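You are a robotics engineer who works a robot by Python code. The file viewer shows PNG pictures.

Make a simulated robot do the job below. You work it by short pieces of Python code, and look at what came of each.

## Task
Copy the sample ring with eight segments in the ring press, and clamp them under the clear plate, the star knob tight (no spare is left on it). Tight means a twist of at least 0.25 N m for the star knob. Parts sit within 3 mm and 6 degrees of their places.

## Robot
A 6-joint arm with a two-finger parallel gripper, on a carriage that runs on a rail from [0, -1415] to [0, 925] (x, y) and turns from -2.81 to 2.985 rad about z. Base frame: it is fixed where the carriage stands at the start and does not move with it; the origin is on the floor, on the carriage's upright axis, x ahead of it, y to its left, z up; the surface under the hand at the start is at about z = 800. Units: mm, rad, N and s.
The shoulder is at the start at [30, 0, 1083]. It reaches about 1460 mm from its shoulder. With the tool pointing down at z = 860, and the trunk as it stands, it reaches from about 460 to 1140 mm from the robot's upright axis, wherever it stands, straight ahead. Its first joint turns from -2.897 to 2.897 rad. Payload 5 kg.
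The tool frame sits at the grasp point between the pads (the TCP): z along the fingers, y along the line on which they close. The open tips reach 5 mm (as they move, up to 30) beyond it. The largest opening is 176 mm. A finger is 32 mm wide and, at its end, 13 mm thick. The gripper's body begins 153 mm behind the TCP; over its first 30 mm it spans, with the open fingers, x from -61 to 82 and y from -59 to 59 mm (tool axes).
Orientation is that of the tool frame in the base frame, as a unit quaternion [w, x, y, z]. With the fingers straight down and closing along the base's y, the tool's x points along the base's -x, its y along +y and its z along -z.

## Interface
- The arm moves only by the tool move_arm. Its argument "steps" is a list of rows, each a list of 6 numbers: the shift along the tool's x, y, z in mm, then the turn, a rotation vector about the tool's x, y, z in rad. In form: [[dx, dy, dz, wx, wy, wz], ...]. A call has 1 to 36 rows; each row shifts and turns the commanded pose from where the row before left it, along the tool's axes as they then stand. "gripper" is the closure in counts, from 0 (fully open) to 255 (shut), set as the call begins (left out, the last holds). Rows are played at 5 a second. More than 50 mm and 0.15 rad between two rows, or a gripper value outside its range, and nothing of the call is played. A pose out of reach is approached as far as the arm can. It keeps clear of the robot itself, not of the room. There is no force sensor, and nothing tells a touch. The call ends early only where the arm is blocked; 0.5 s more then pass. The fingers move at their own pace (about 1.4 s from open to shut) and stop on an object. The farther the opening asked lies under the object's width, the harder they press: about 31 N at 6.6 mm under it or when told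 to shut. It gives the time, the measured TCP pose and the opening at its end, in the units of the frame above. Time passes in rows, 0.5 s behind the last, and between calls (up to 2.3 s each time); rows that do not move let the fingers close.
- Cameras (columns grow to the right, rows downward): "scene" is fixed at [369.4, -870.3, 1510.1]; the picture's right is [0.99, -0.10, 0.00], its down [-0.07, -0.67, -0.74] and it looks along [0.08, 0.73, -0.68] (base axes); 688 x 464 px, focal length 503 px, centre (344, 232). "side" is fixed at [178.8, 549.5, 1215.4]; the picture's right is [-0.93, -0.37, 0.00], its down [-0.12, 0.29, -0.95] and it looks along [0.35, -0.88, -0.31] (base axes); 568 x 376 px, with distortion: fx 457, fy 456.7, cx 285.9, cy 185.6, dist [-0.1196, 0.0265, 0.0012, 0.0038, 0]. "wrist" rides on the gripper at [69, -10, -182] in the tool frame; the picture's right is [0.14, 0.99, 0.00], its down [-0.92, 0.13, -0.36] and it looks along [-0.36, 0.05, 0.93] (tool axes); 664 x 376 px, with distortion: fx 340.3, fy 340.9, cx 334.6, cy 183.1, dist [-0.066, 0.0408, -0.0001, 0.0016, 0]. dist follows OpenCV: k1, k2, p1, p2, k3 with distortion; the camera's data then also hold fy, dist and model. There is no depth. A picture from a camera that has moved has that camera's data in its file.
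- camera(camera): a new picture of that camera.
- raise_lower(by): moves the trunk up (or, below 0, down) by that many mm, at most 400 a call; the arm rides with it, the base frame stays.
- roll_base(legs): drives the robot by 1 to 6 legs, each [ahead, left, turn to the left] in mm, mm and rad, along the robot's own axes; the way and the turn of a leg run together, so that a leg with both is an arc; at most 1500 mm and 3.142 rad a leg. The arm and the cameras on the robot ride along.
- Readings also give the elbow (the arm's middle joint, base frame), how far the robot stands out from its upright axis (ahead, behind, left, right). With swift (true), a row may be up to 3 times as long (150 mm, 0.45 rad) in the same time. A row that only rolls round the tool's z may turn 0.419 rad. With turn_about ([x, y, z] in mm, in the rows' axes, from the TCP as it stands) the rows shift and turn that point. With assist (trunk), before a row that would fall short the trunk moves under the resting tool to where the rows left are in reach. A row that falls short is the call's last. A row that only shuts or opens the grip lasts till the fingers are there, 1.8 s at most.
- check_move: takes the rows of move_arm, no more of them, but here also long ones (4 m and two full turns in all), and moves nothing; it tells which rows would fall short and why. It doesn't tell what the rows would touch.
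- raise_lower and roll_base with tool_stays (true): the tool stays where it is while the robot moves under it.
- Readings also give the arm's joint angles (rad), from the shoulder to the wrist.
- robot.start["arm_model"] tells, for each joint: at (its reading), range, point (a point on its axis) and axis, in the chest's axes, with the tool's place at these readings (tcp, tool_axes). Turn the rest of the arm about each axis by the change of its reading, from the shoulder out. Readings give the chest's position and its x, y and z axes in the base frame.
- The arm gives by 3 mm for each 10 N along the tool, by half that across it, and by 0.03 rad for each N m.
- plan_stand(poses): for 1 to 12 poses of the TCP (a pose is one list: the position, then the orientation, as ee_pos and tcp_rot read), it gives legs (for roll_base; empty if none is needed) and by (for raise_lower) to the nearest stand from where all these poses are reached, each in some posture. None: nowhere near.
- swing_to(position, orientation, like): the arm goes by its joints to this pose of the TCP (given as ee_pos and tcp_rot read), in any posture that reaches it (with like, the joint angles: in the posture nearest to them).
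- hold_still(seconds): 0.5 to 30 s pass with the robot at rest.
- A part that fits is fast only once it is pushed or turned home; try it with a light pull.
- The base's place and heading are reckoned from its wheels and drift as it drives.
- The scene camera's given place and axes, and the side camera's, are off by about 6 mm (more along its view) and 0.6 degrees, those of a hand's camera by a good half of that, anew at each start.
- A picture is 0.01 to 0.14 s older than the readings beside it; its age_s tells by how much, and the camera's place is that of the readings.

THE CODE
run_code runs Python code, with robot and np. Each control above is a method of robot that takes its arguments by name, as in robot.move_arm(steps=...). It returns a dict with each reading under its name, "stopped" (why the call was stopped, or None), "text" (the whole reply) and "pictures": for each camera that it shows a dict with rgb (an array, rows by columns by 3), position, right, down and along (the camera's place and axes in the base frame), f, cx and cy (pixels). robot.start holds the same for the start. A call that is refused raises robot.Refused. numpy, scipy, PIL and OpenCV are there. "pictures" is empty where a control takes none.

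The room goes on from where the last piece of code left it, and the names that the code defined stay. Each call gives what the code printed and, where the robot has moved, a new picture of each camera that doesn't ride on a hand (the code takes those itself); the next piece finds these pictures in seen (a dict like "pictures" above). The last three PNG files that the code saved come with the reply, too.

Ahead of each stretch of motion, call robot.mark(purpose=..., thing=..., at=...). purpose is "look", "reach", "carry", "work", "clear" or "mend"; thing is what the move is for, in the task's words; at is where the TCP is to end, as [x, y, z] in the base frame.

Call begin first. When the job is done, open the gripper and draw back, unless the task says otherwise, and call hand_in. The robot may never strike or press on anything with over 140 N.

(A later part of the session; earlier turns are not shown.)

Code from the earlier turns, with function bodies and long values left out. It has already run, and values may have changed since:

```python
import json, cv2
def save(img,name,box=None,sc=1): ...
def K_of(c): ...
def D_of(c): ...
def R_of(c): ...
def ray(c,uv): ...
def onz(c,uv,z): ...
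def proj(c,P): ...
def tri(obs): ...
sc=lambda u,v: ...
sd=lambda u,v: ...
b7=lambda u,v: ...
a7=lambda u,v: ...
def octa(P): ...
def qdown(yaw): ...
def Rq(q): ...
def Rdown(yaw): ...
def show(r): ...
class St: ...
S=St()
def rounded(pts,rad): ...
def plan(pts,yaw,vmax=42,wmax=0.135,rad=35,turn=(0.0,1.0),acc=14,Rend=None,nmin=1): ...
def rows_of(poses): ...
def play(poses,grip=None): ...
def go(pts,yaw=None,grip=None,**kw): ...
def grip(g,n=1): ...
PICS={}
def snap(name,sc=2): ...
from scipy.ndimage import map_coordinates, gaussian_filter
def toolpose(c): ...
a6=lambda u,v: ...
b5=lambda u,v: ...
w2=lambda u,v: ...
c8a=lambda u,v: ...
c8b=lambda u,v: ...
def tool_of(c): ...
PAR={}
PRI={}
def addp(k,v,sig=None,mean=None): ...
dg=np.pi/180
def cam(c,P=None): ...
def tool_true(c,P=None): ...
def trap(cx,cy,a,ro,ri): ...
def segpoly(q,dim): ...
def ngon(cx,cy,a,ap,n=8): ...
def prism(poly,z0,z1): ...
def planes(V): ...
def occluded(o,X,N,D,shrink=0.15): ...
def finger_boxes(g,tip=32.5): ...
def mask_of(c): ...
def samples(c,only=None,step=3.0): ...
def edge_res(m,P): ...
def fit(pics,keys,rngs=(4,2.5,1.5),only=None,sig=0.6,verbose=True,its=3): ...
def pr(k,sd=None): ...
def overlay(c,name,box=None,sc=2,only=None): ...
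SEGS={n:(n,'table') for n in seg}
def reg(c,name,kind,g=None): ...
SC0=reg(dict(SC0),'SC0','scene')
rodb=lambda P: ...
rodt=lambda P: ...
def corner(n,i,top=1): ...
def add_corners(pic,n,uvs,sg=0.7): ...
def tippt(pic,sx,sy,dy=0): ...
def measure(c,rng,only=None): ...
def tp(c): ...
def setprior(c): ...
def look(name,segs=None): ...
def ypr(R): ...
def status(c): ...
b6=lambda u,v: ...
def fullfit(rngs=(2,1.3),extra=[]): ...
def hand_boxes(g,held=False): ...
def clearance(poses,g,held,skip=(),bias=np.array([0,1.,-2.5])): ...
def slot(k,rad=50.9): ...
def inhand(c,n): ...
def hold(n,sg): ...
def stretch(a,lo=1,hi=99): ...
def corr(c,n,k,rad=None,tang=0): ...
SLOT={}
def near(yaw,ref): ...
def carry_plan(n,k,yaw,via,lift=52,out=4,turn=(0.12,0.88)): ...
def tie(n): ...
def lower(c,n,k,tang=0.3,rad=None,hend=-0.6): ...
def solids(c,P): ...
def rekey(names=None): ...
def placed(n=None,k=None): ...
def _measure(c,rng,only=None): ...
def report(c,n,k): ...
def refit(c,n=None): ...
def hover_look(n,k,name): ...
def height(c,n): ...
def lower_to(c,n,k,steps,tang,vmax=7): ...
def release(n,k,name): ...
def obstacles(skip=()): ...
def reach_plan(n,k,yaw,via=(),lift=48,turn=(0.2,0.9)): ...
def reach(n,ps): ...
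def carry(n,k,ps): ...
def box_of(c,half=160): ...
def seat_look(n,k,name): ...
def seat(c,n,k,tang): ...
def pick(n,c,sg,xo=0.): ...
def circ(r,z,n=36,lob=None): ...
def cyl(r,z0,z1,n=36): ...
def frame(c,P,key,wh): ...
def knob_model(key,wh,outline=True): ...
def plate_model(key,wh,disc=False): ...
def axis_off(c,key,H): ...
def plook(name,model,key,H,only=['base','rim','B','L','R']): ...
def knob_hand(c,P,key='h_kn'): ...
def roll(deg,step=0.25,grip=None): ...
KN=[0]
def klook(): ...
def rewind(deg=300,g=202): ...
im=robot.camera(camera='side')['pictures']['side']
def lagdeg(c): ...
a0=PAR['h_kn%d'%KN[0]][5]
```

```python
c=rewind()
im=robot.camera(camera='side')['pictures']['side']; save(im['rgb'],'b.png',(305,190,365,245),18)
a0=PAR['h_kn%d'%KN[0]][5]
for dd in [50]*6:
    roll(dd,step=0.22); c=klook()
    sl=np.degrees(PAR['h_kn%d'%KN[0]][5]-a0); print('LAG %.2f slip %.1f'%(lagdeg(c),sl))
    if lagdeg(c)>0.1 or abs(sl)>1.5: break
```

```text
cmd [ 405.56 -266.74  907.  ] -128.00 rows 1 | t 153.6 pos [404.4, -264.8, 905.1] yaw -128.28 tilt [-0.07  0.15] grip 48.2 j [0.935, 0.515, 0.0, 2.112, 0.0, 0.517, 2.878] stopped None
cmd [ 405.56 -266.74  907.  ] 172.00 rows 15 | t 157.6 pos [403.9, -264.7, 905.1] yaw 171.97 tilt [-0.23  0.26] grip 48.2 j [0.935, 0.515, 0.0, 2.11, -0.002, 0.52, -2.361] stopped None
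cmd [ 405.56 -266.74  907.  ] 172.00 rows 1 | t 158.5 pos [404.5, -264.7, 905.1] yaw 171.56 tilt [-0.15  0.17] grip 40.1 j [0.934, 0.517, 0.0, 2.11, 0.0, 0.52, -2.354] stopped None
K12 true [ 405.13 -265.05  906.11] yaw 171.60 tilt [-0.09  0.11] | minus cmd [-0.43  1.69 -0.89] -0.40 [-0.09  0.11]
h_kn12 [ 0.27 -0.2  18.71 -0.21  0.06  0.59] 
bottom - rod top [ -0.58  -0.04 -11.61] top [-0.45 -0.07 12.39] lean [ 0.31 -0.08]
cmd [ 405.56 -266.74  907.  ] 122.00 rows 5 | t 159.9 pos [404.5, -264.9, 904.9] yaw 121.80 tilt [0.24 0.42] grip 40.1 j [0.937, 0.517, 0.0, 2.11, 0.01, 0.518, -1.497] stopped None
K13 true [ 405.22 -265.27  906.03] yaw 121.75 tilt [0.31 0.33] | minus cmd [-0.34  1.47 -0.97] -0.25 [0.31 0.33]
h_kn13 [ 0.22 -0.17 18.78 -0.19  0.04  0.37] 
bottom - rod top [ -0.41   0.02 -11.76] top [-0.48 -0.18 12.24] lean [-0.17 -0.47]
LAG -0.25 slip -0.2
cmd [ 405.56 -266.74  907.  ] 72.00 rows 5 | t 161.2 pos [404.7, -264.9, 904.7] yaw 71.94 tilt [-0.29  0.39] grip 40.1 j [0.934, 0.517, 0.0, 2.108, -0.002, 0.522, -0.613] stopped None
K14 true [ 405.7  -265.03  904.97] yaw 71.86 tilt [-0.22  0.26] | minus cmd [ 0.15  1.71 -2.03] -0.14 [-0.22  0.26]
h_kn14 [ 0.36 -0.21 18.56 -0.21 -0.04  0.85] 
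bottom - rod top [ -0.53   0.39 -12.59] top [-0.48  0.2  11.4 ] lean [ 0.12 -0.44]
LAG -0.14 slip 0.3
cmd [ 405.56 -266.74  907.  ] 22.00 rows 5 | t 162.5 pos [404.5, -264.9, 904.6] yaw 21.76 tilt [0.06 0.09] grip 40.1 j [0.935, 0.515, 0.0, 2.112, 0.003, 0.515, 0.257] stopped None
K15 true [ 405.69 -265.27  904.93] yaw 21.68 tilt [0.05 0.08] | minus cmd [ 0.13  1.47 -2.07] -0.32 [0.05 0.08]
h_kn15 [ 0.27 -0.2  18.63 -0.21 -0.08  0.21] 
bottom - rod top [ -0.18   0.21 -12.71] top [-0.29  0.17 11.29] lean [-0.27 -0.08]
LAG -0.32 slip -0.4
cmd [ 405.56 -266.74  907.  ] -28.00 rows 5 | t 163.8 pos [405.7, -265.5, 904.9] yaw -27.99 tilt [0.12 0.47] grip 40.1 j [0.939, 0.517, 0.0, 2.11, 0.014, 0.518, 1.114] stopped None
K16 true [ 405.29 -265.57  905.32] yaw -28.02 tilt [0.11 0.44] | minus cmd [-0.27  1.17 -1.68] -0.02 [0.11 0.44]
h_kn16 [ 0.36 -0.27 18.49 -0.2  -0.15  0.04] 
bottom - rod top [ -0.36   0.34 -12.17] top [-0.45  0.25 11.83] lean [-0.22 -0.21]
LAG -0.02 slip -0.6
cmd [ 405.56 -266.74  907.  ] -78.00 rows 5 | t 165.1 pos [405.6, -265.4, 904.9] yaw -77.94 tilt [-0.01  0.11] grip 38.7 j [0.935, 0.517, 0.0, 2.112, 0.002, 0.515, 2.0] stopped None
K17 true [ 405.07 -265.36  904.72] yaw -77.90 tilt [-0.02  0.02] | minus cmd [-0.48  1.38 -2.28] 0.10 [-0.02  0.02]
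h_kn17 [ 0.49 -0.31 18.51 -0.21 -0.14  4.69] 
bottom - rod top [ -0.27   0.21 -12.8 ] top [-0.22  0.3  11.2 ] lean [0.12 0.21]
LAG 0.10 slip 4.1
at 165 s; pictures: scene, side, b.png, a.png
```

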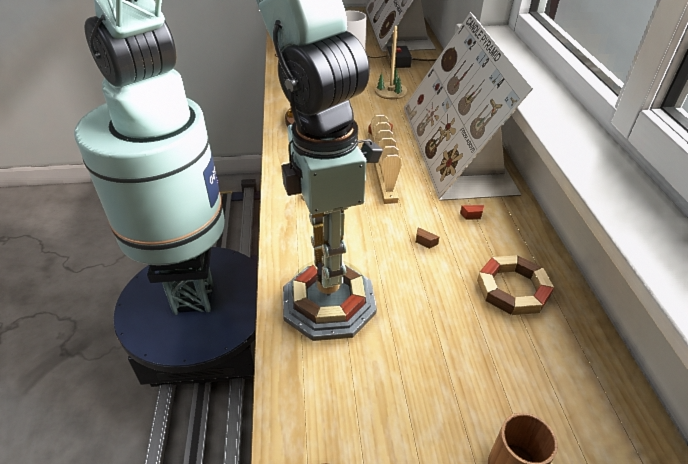

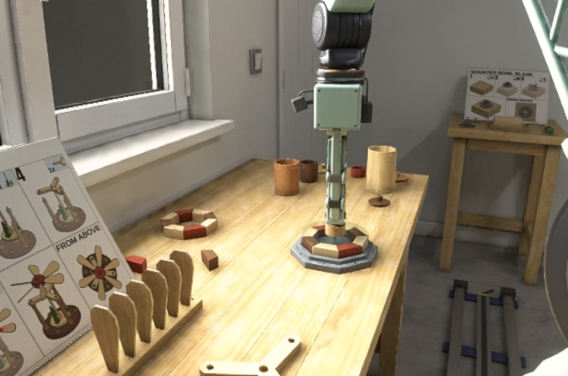

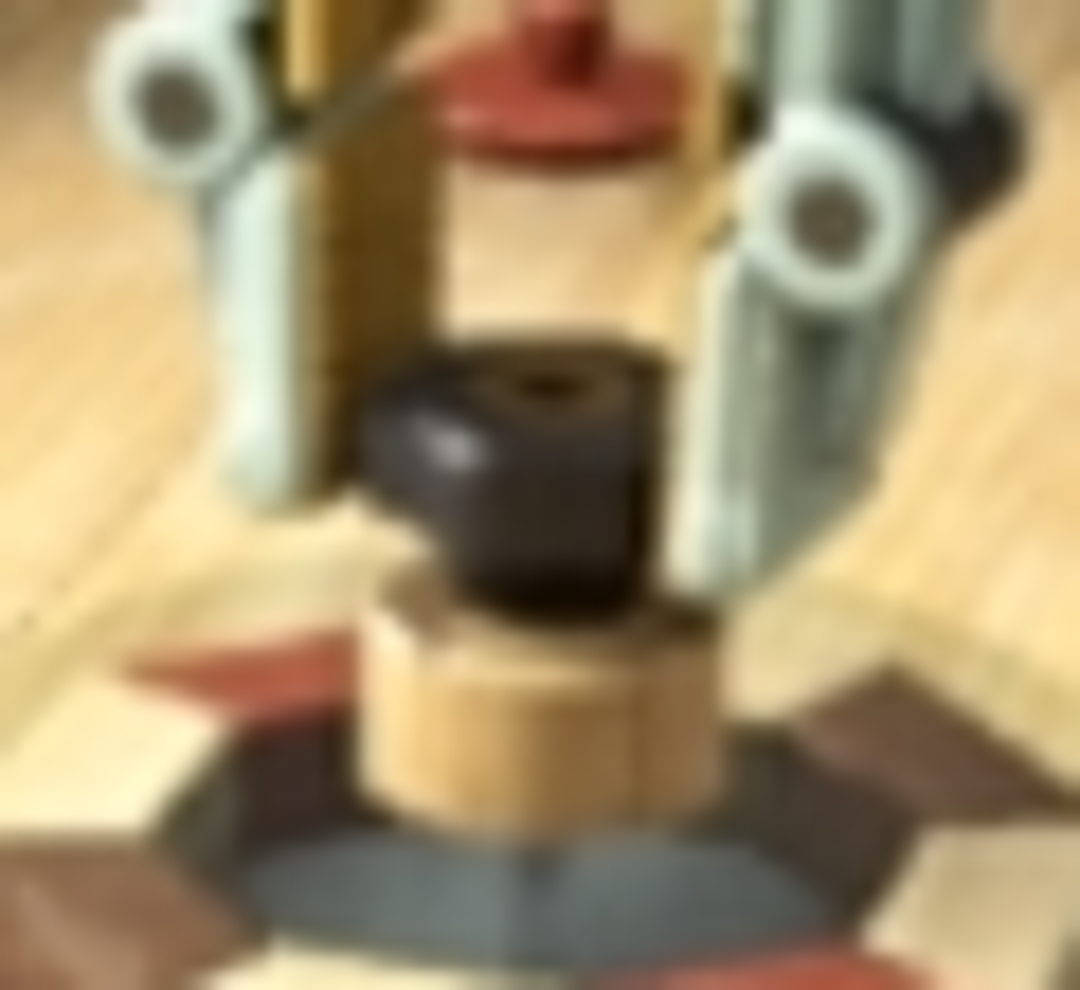

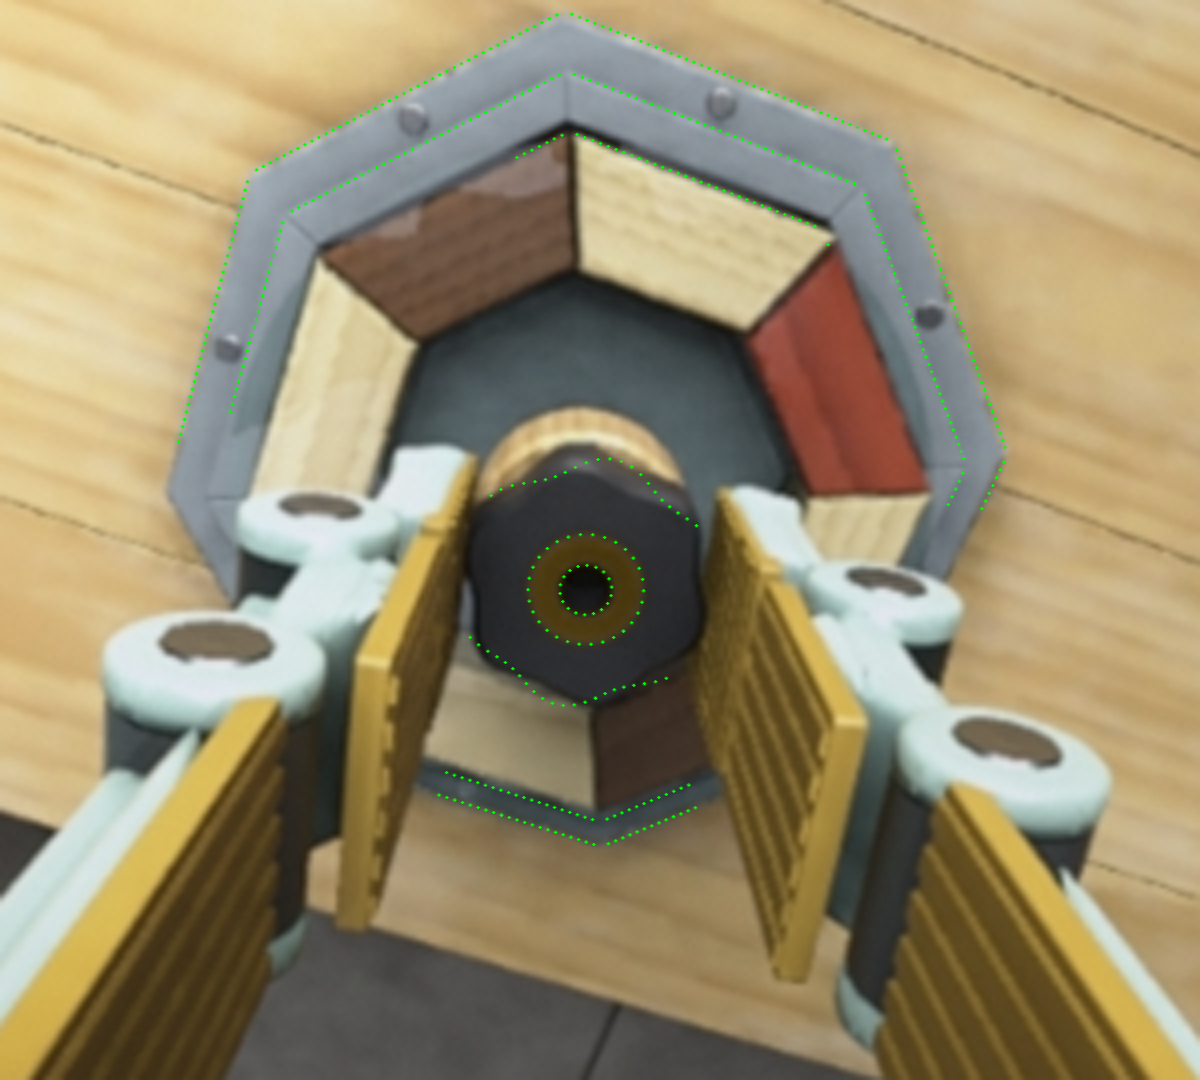

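```python
def knob_angle(c):
    """angle of the lobes about the vertical, from the knob's outline (deg, mod 60, base frame and in the hand)"""
    k='h_kn%d'%KN[0]; best=[]
    keep=PAR[k].copy()
    for a in np.arange(-30,30,5):
        PAR[k]=keep.copy(); PAR[k][5]=a*dg; PRI[k]=(PAR[k].copy(),np.array([.3,.3,.5,.1*dg,.1*dg,10*dg]))
        fit([c],[k],rngs=(1.5,1.2),only=['kn_'],verbose=False)
        m=measure(c,1.5,['kn_out']); e=edge_res(m,PAR); best.append((float((m['w']*np.exp(-(e/.4)**2)).sum()),PAR[k].copy()))
    sco,PAR[k]=max(best,key=lambda x:x[0]); a=np.degrees(PAR[k][5]); y=ypr(tool_true(c)[1])[0]
    print('in hand %.1f  absolute %.1f  score %.1f'%(a,(y-a)%60,sco)); overlay(c,'a.png',(280,110,400,220),8,only=['kn_']); return a
a=knob_angle(c)
grip(225); c=klook(); a=knob_angle(c); print('LAG %.2f'%lagdeg(c))
roll(6,step=0.06); c=klook(); a=knob_angle(c); print('LAG %.2f'%lagdeg(c))
```

```text
in hand -14.0  absolute 56.1  score 19.4
cmd [ 405.56 -266.74  907.  ] -78.00 rows 1 | t 165.6 pos [405.6, -265.3, 904.9] yaw -77.94 tilt [0.1  0.13] grip 38.7 j [0.935, 0.515, 0.0, 2.114, 0.005, 0.513, 1.997] stopped None
K18 true [ 405.04 -265.38  904.74] yaw -77.94 tilt [0.09 0.05] | minus cmd [-0.51  1.36 -2.26] 0.06 [0.09 0.05]
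h_kn18 [  0.46  -0.25  18.53  -0.23  -0.17 -14.38] 
bottom - rod top [ -0.23   0.12 -12.8 ] top [-0.23  0.22 11.2 ] lean [-0.    0.23]
in hand -14.4  absolute 56.4  score 19.2
LAG 0.06
cmd [ 405.56 -266.74  907.  ] -84.00 rows 3 | t 167.1 pos [405.6, -265.3, 904.9] yaw -83.69 tilt [0. 0.] grip 38.7 j [0.935, 0.515, 0.0, 2.114, 0.005, 0.513, 2.096] stopped None
K19 true [ 405.01 -265.21  904.85] yaw -83.67 tilt [ 0.1  -0.04] | minus cmd [-0.55  1.54 -2.15] 0.33 [ 0.1  -0.04]
h_kn19 [  0.44  -0.24  18.58  -0.26  -0.22 -14.04] 
bottom - rod top [ -0.27   0.17 -12.74] top [-0.25  0.31 11.26] lean [0.05 0.34]
in hand -14.1  absolute 50.4  score 18.6
LAG 0.33
at 167 s; pictures: scene, side, a.png
```

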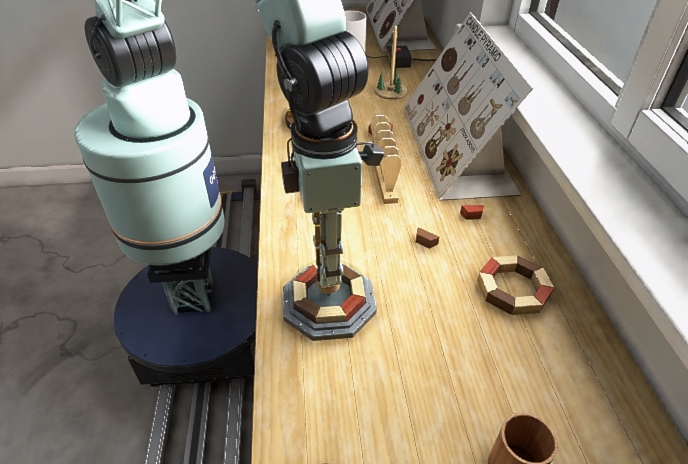

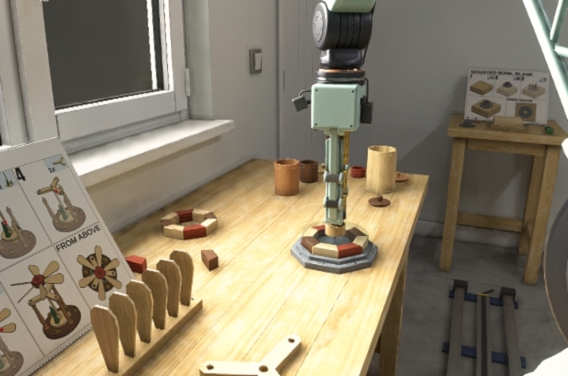

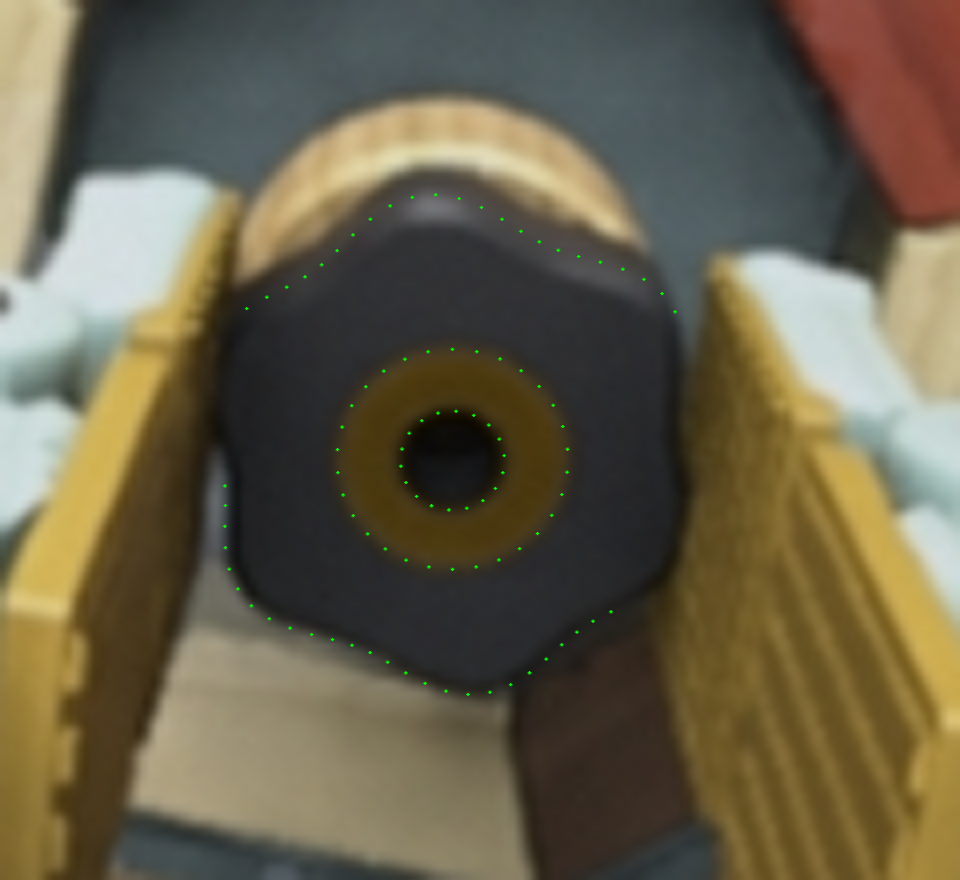

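```python
roll(12,step=0.07); c=klook(); a=knob_angle(c); print('LAG %.2f'%lagdeg(c))
```

```text
cmd [ 405.56 -266.74  907.  ] -96.00 rows 4 | t 168.7 pos [405.6, -265.2, 904.8] yaw -95.96 tilt [ 0. -0.] grip 38.7 j [0.935, 0.515, 0.0, 2.115, 0.002, 0.511, 2.313] stopped None
K20 true [ 404.88 -264.91  904.92] yaw -95.98 tilt [ 0.14 -0.17] | minus cmd [-0.68  1.83 -2.08] 0.02 [ 0.14 -0.17]
h_kn20 [  0.44  -0.23  18.72  -0.28  -0.21 -14.26] 
bottom - rod top [ -0.35   0.26 -12.8 ] top [-0.32  0.45 11.2 ] lean [0.07 0.45]
in hand -14.3  absolute 38.3  score 26.7
LAG 0.02
at 169 s; pictures: scene, side, a.png
```

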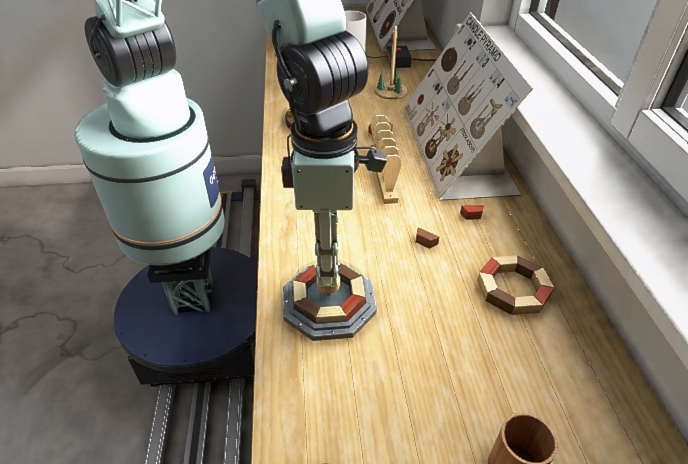

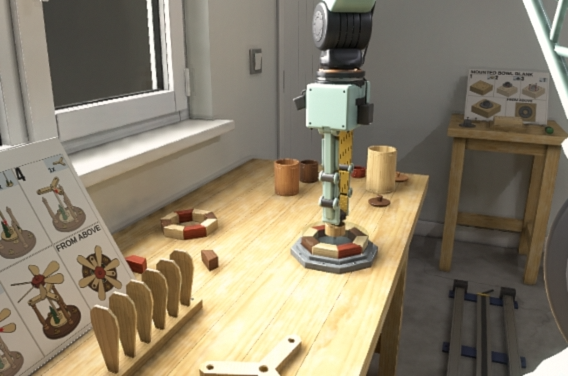

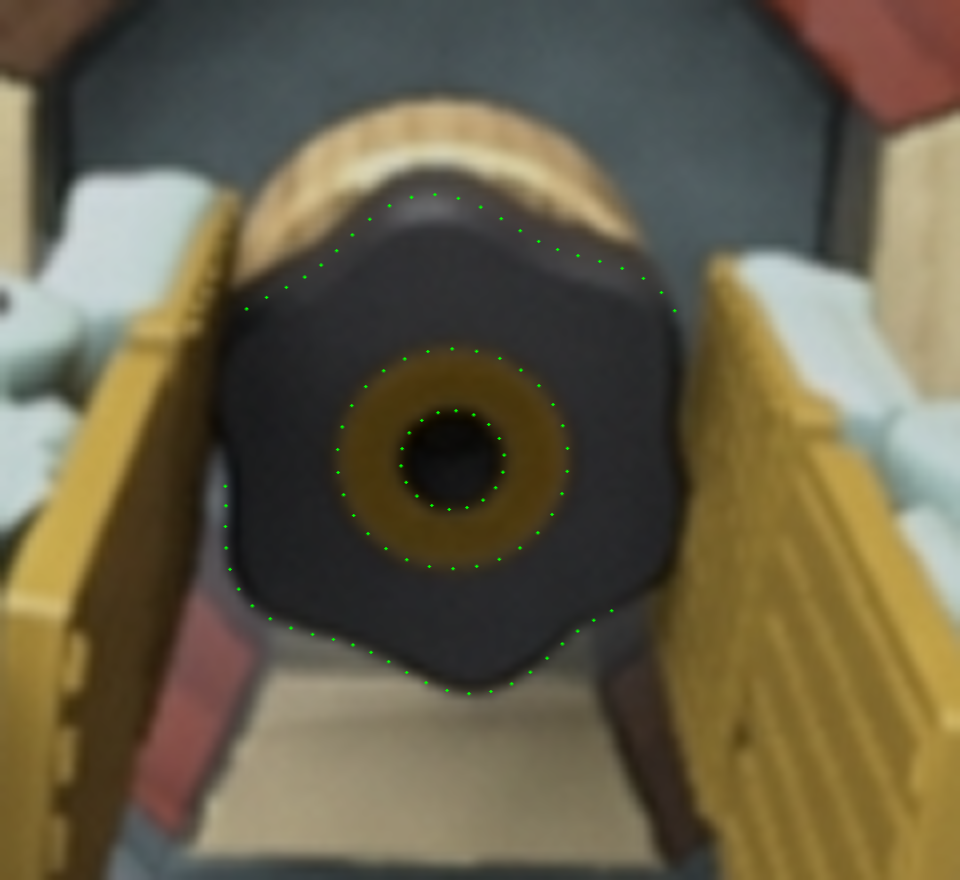

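```python
roll(16,step=0.08); c=klook(); a=knob_angle(c); print('LAG %.2f'%lagdeg(c))
if lagdeg(c)<0.8 and a>-17:
    roll(17,step=0.08); c=klook(); a=knob_angle(c); print('LAG %.2f'%lagdeg(c))
```

```text
cmd [ 405.56 -266.74  907.  ] -112.00 rows 5 | t 170.1 pos [405.6, -265.1, 904.8] yaw -111.68 tilt [-0.02 -0.11] grip 38.7 j [0.934, 0.515, 0.0, 2.117, -0.003, 0.51, 2.594] stopped None
K21 true [ 404.82 -265.27  904.89] yaw -111.61 tilt [ 0.1  -0.21] | minus cmd [-0.74  1.47 -2.11] 0.39 [ 0.1  -0.21]
h_kn21 [  0.39  -0.21  18.91  -0.27  -0.18 -14.21] 
bottom - rod top [ -0.48  -0.22 -13.03] top [-0.42 -0.04 10.97] lean [0.14 0.42]
in hand -14.2  absolute 22.6  score 28.6
LAG 0.39
cmd [ 405.56 -266.74  907.  ] -129.00 rows 5 | t 171.3 pos [405.8, -265.1, 904.8] yaw -128.43 tilt [-0.15 -0.07] grip 38.7 j [0.934, 0.515, 0.0, 2.114, -0.005, 0.513, 2.885] stopped None
K22 true [ 404.87 -265.29  905.2 ] yaw -128.23 tilt [-0.01 -0.14] | minus cmd [-0.68  1.45 -1.8 ] 0.77 [-0.01 -0.14]
h_kn22 [  0.3   -0.2   19.1   -0.27  -0.15 -14.43] 
bottom - rod top [ -0.6   -0.24 -12.91] top [-0.48 -0.12 11.09] lean [0.28 0.29]
in hand -14.4  absolute 6.2  score 31.5
LAG 0.77
at 171 s; pictures: scene, side, a.png
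```

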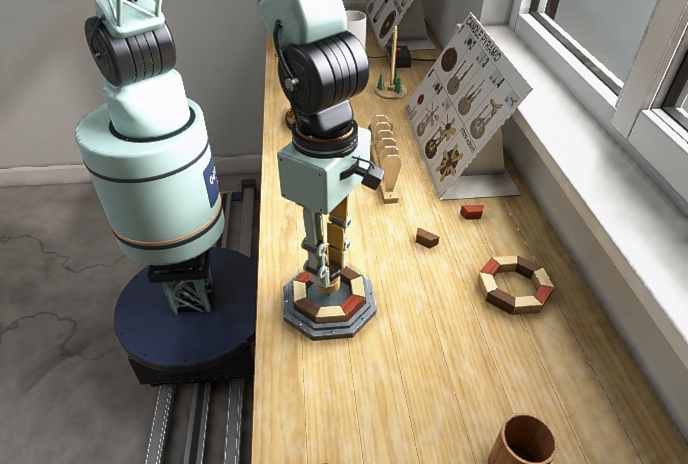

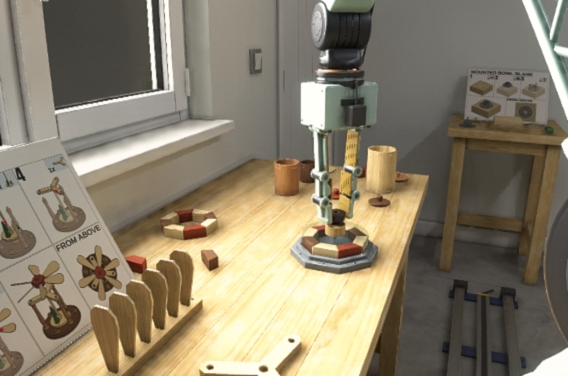

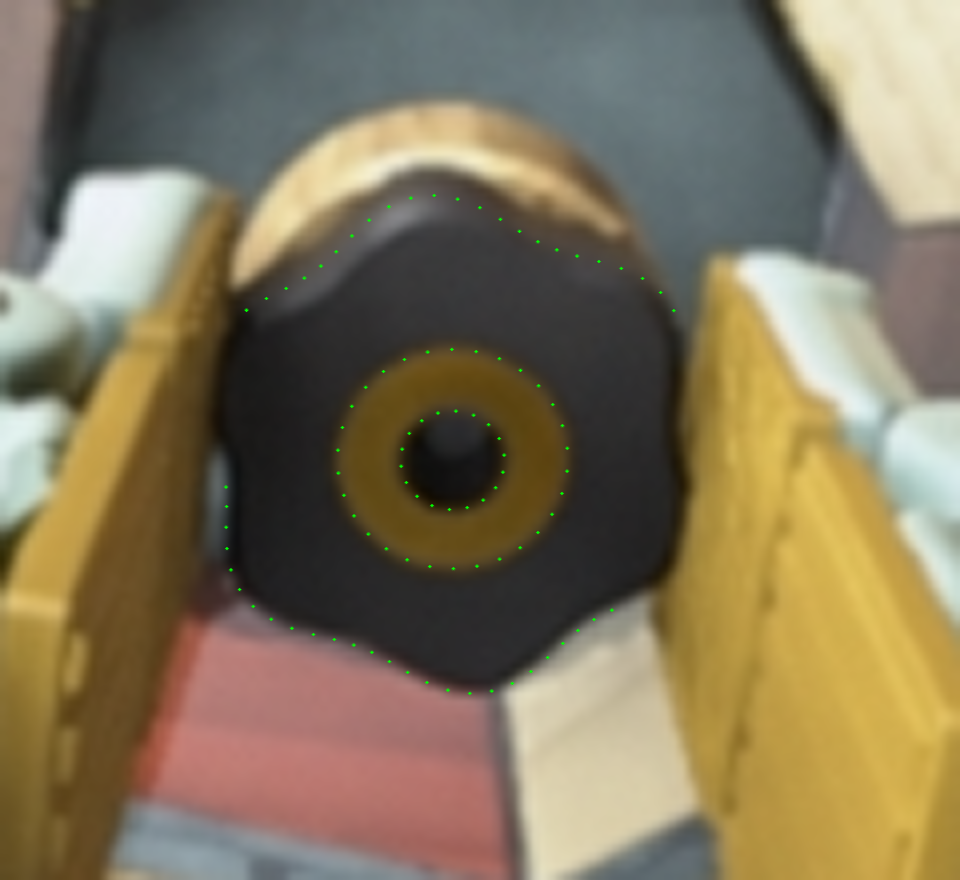

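```python
print(robot.check_move(steps=[[0,0,0,0,0,5.0*dg]])['text'])
roll(5.0,step=0.09); c=klook(); a=knob_angle(c); print('LAG %.2f'%lagdeg(c), 'by reading %.2f'%(ypr(Rq(S.r['tcp_rot']))[0]-np.degrees(S.yaw)))
```

```text
every row is in reach
cmd [ 405.56 -266.74  907.  ] -134.00 rows 2 | t 171.9 pos [405.8, -265.1, 904.8] yaw -133.18 tilt [-0.26 -0.02] grip 38.7 j [0.932, 0.515, 0.0, 2.114, -0.009, 0.515, 2.972] stopped None
K23 true [ 404.92 -265.23  905.16] yaw -133.10 tilt [-0.12 -0.18] | minus cmd [-0.64  1.52 -1.84] 0.90 [-0.12 -0.18]
h_kn23 [  0.24  -0.19  19.19  -0.25  -0.12 -14.13] 
bottom - rod top [ -0.68  -0.2  -13.04] top [-0.53 -0.07 10.96] lean [0.36 0.31]
in hand -14.2  absolute 1.1  score 32.2
LAG 0.90 by reading 0.82
at 172 s; pictures: scene, side, a.png
```

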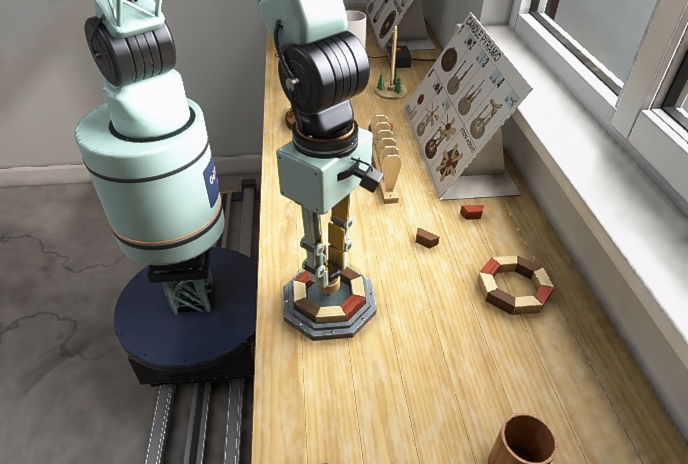

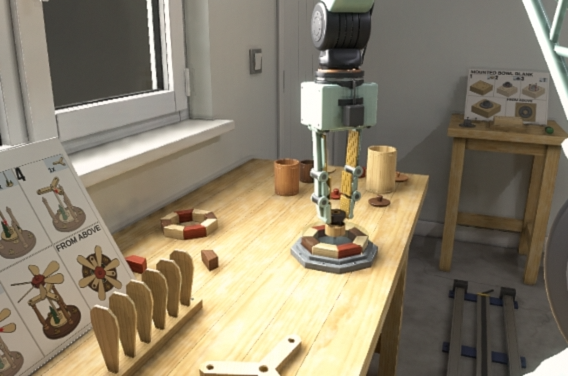

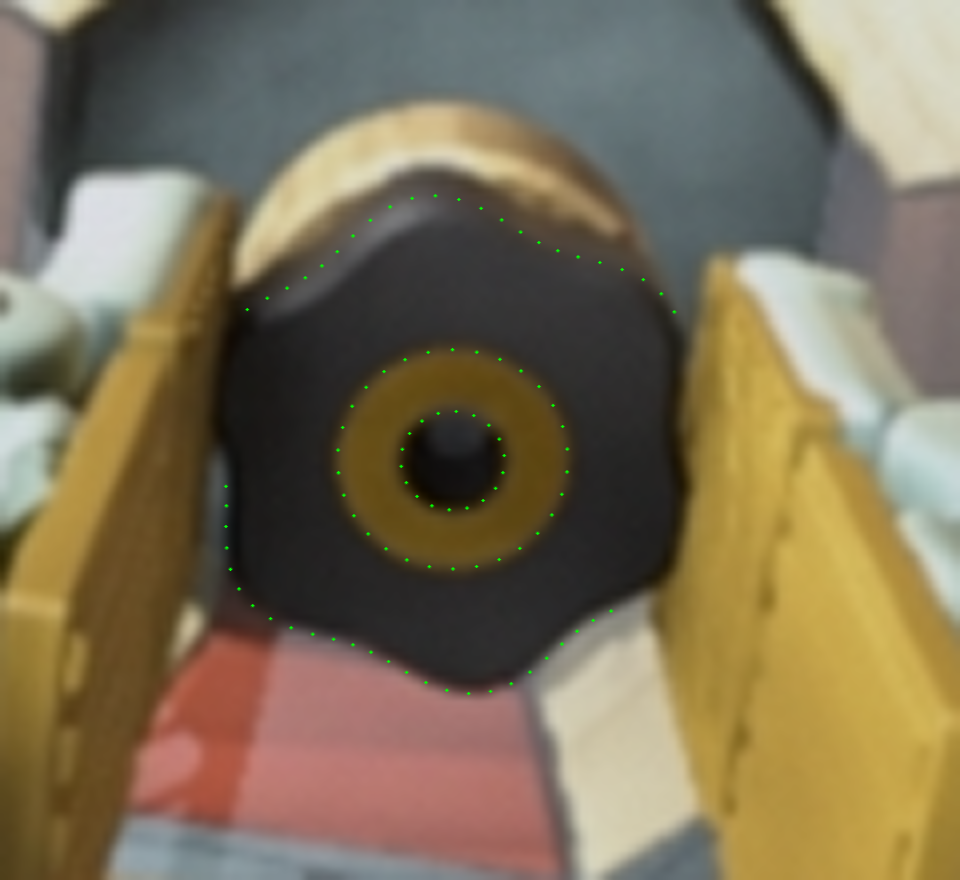

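```python
robot.mark(purpose='clear',thing='star knob',at=[455.,-200.,1030.])
grip(175); c=klook(); a=knob_angle(c); print('LAG after release %.2f'%lagdeg(c))
p0=S.p.copy()
ps=plan([p0+[0,0,70],np.array([455,-200,1032.])],-90,rad=40,turn=(0.25,1))
print(robot.check_move(steps=rows_of(ps))['text'])
play(ps)
rekey(); c=look('end'); fit([c],['e_end'],rngs=(3,2),only=['base','rim','ring','B1','R1'],verbose=False)
sd3=reg(dict(robot.camera(camera='side')['pictures']['side']),'SD3','side'); sc3=reg(dict(robot.camera(camera='scene')['pictures']['scene']),'SC3','scene')
fit([c,sc3,sd3],['e_end']+[SEGS[n][0] for n in SLOT],rngs=(1.8,1.3)); placed()
save(c['rgb'],'a.png',sc=2); save(sd3['rgb'],'b.png',(280,200,390,280),11); save(sc3['rgb'],'c.png',(270,190,570,350),4.5)
```

```text
cmd [ 405.56 -266.74  907.  ] -134.00 rows 1 | t 173.3 pos [404.8, -265.7, 906.2] yaw -134.16 tilt [-0.36  0.02] grip 54.7 j [0.932, 0.517, 0.0, 2.112, -0.007, 0.517, 2.991] stopped None
K24 true [ 405.52 -265.53  905.17] yaw -134.22 tilt [-0.16 -0.12] | minus cmd [-0.03  1.21 -1.83] -0.22 [-0.16 -0.12]
h_kn24 [ -0.44  -0.01  19.36  -0.2   -0.11 -14.87] 
bottom - rod top [ -0.71  -0.11 -13.19] top [-0.55 -0.02 10.81] lean [0.37 0.22]
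in hand -14.9  absolute 0.7  score 49.8
LAG after release -0.22
every row is in reach
cmd [ 455. -200. 1032.] -90.00 rows 10 | t 175.8 pos [454.3, -198.3, 1031.7] yaw -90.00 tilt [0.   0.11] grip 54.7 j [0.805, 0.34, 0.0, 2.058, 0.003, 0.744, 2.339] stopped None
end 301 med 0.26; SC3 559 med 0.21; SD3 385 med 0.20; 
   B2 45 radial 51.79 tang -1.50 ang -0.38
   L4 90 radial 50.56 tang -1.63 ang -0.05
   R3 135 radial 50.52 tang -0.80 ang -0.14
   L1 180 radial 51.15 tang -0.34 ang -0.38
   B3 225 radial 51.52 tang 0.14 ang 0.31
   L2 270 radial 51.46 tang -1.21 ang -0.15
   R2 315 radial 50.43 tang -2.71 ang -0.18
   L3 0 radial 51.13 tang -0.90 ang -0.01
at 176 s; pictures: scene, side, a.png, b.png, c.png
```

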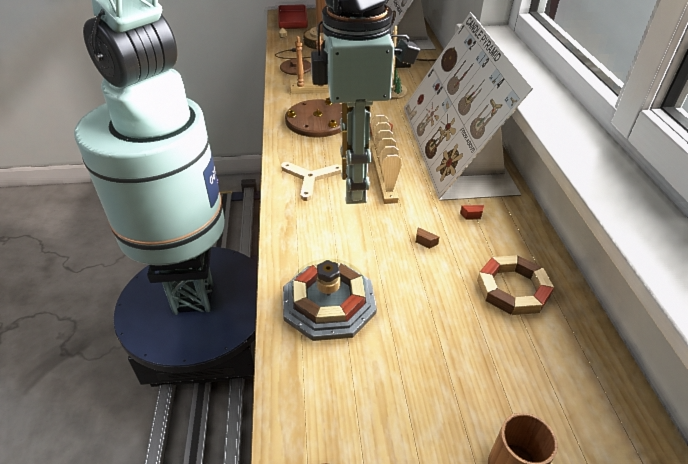

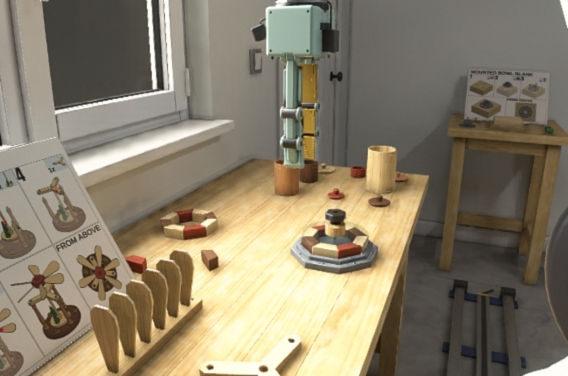

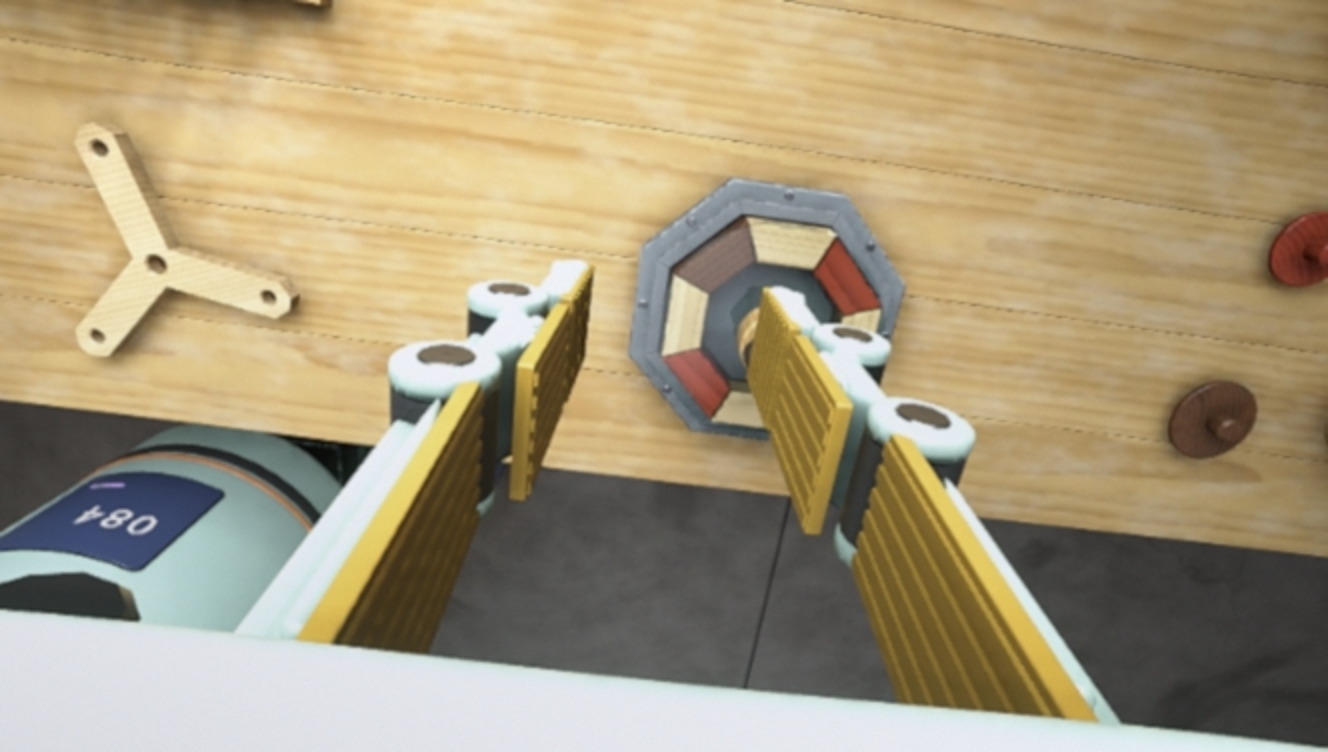

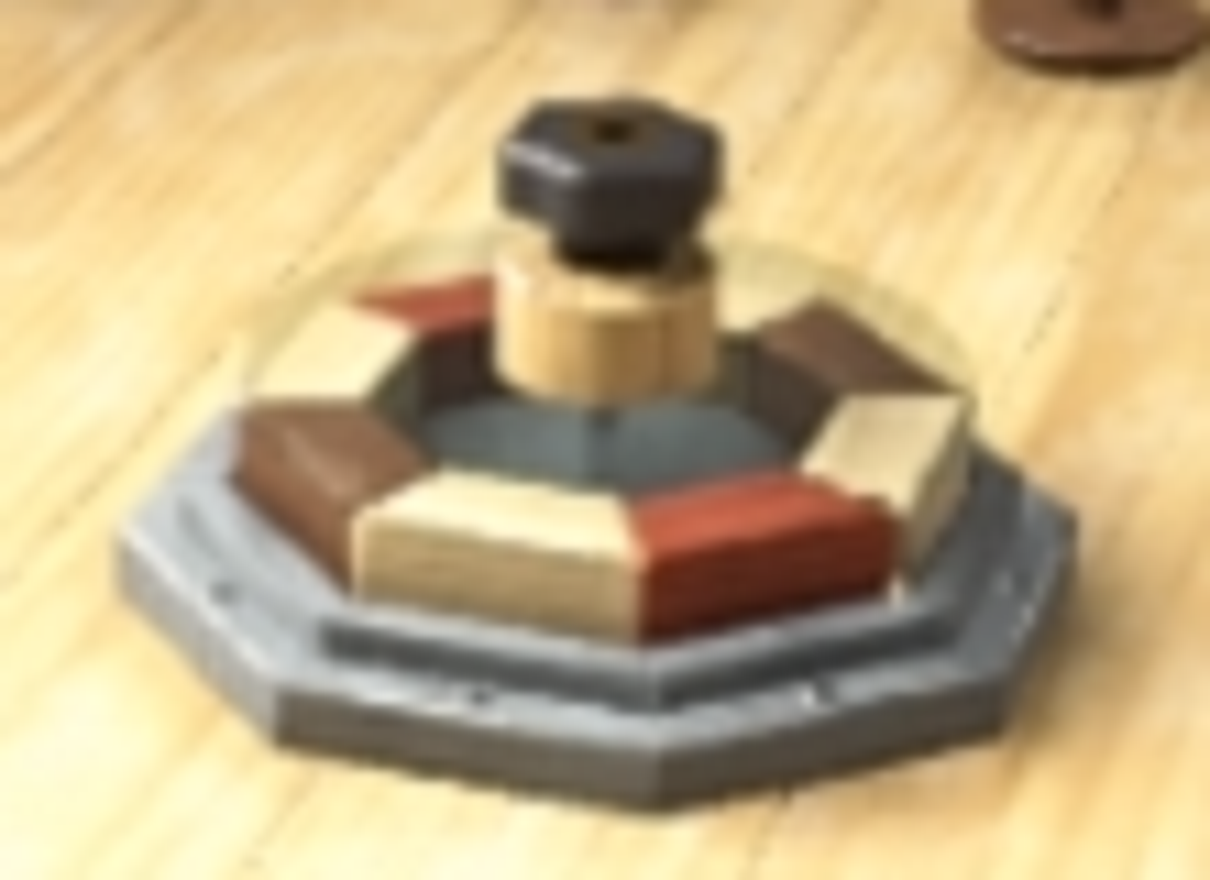

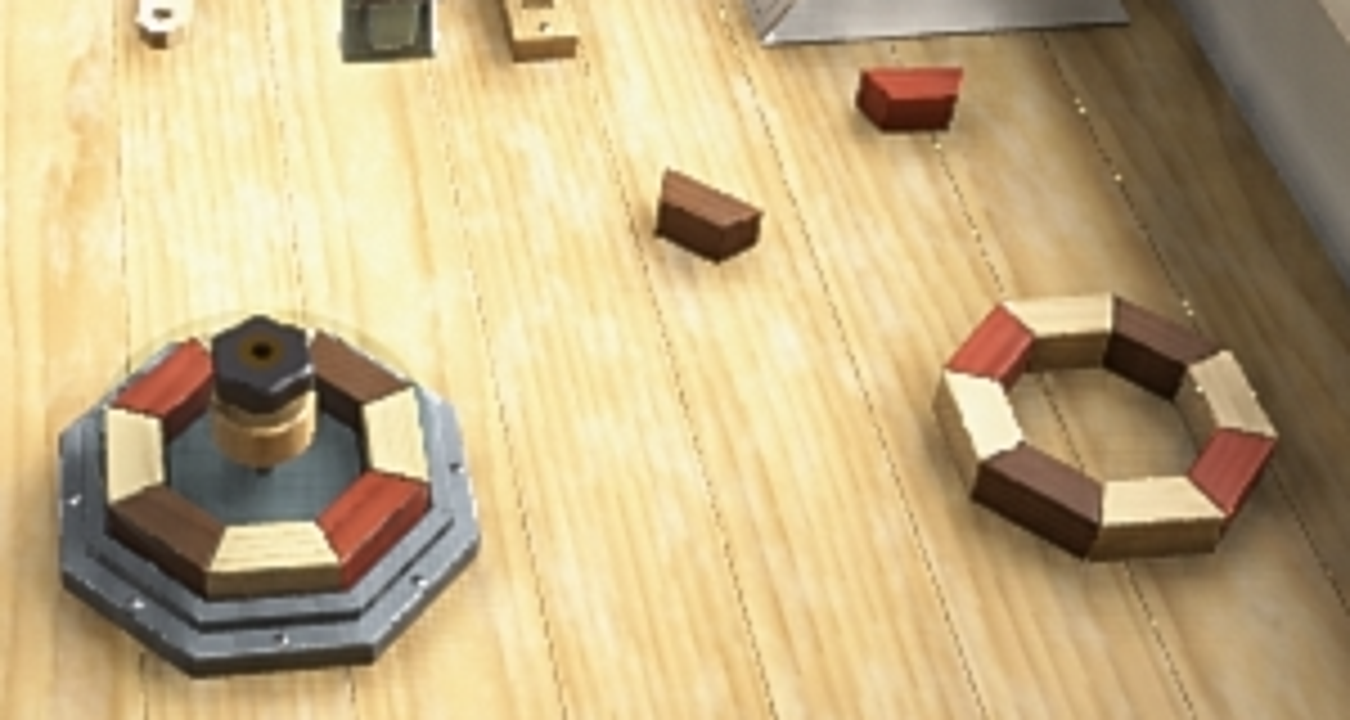

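```python
q=PAR['press']; ztop=PAR['zt'][0]+PAR['floor'][0]+PAR['dim'][2]
res={k:[] for k in range(8)}
for nm in ['K%d'%i for i in range(12,25)]:
    x=PICS[nm]; k_=cam(x); m=mask_of(x); gI=gaussian_filter(x['rgb'].astype(float).sum(2),0.4); kc=proj(k_,np.r_[q[:2],872])
    for j in range(8):
        a=q[2]+(22.5+45*j)*dg; u=np.array([np.cos(a),np.sin(a)]); t=np.array([-u[1],u[0]]); ts=np.arange(-4,4.01,0.1); rs=np.arange(48,63,1.5)
        X=np.array([[np.r_[q[:2]+r_*u+t_*t,ztop] for t_ in ts] for r_ in rs]); U=proj(k_,X.reshape(-1,3))
        ok=(m[U[:,1].astype(int),U[:,0].astype(int)]==0).reshape(len(rs),-1).all(1)&(np.linalg.norm(U-kc,axis=1)>42).reshape(len(rs),-1).all(1)
        if ok.sum()<5: continue
        pr_=map_coordinates(gI,[U[:,1],U[:,0]],order=3).reshape(len(rs),-1)[ok].mean(0); gr=np.abs(np.gradient(pr_)); i=gr.argmax()
        res[j].append(round(float(ts[i]),1))
for j in range(8): print('joint',22.5+45*j,'light edge offset along ring',res[j])
# top view of the ring from the last tightening pictures
def top(x):
    gx,gy=np.meshgrid(np.arange(-80,80,.25),np.arange(80,-80,-.25)); U=proj(cam(x),np.c_[gx.ravel()+q[0],gy.ravel()+q[1],np.full(gx.size,ztop)]).reshape(*gx.shape,2).astype(np.float32)
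    im=cv2.remap(x['rgb'],U[...,0],U[...,1],cv2.INTER_CUBIC)
    for j in range(8):
        P=trap(0,0,q[2]+j*np.pi/4,61.5,40.5); cv2.polylines(im,[np.round(np.c_[(P[:,0]+80)*4,(80-P[:,1])*4]).astype(np.int32)],True,(0,255,0),1)
    return im
save(np.hstack([top(PICS['K24']),top(PICS['K17'])]),'a.png')
d=np.abs(gaussian_filter(sc3['rgb'].astype(float).mean(2),1)-gaussian_filter(SC0['rgb'].astype(float).mean(2),1)); save(np.clip(d*4,0,255),'b.png',sc=1.5)
```

```text
joint 22.5 light edge offset along ring [-1.6, -1.0, -1.0, -1.0, -1.2, -1.1, -1.5, -1.6, -1.6, -1.6]
joint 67.5 light edge offset along ring [-0.8, -0.7, -0.7, -0.9, -0.9, -0.9, -0.9]
joint 112.5 light edge offset along ring [-1.4, -1.7, -1.6, -1.7]
joint 157.5 light edge offset along ring [0.3, 0.3, 0.1, 0.1, 0.3, 0.4, 0.5, 0.3]
joint 202.5 light edge offset along ring [-1.2, -0.9, -1.1, -1.1, -1.0, -1.0]
joint 247.5 light edge offset along ring [-0.4, -0.3, -0.7, -0.6, -0.6, -0.6]
joint 292.5 light edge offset along ring [-1.7, -1.6, -1.4, -1.5, -1.7, -1.8, -1.9, -2.0]
joint 337.5 light edge offset along ring [0.0, 0.1, 0.1, 0.2, 0.1, 0.2, -0.1, -0.4, -0.5, -0.4]
at 176 s; pictures: a.png, b.png
```

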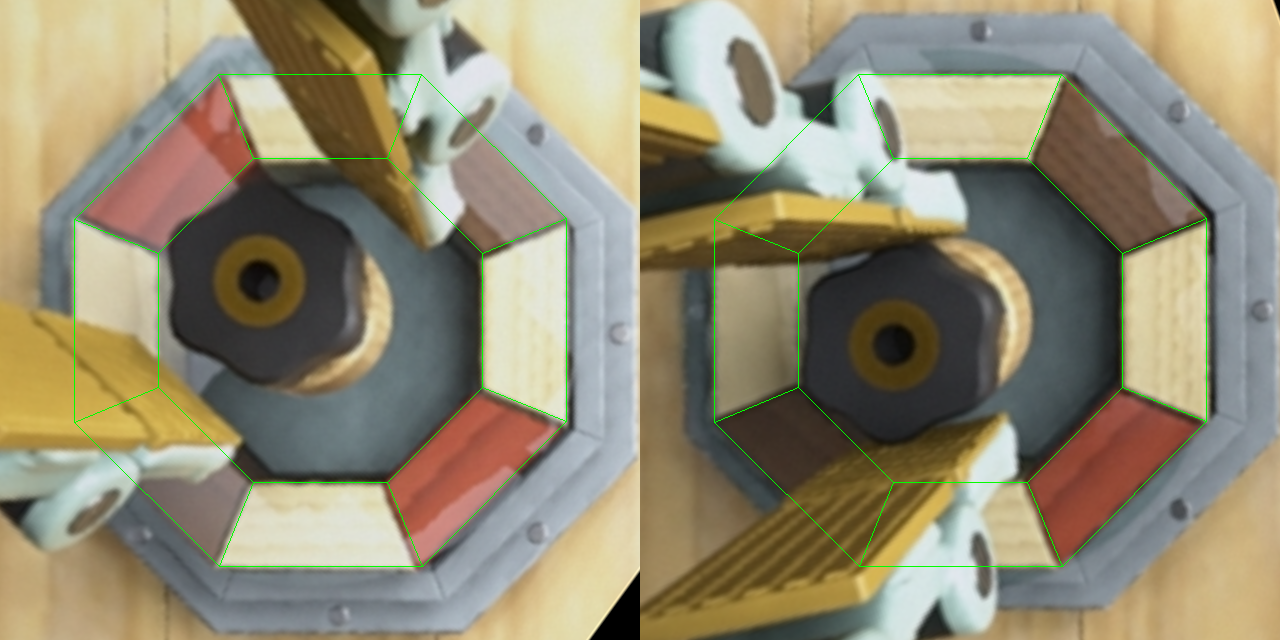

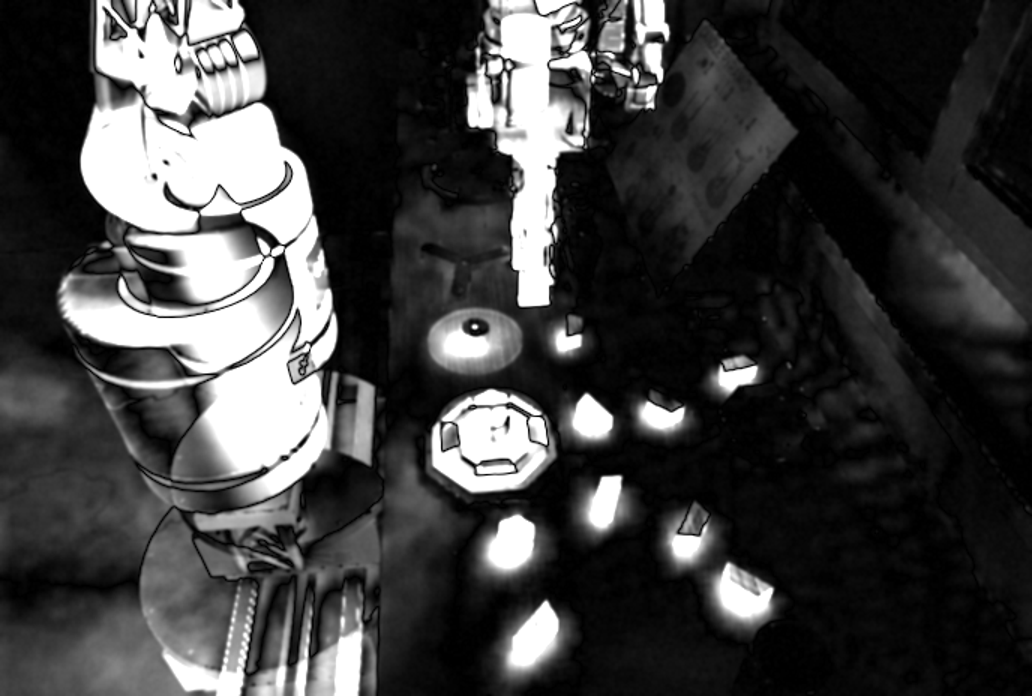

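Request:
hand_in()

```text
Handed in.
```

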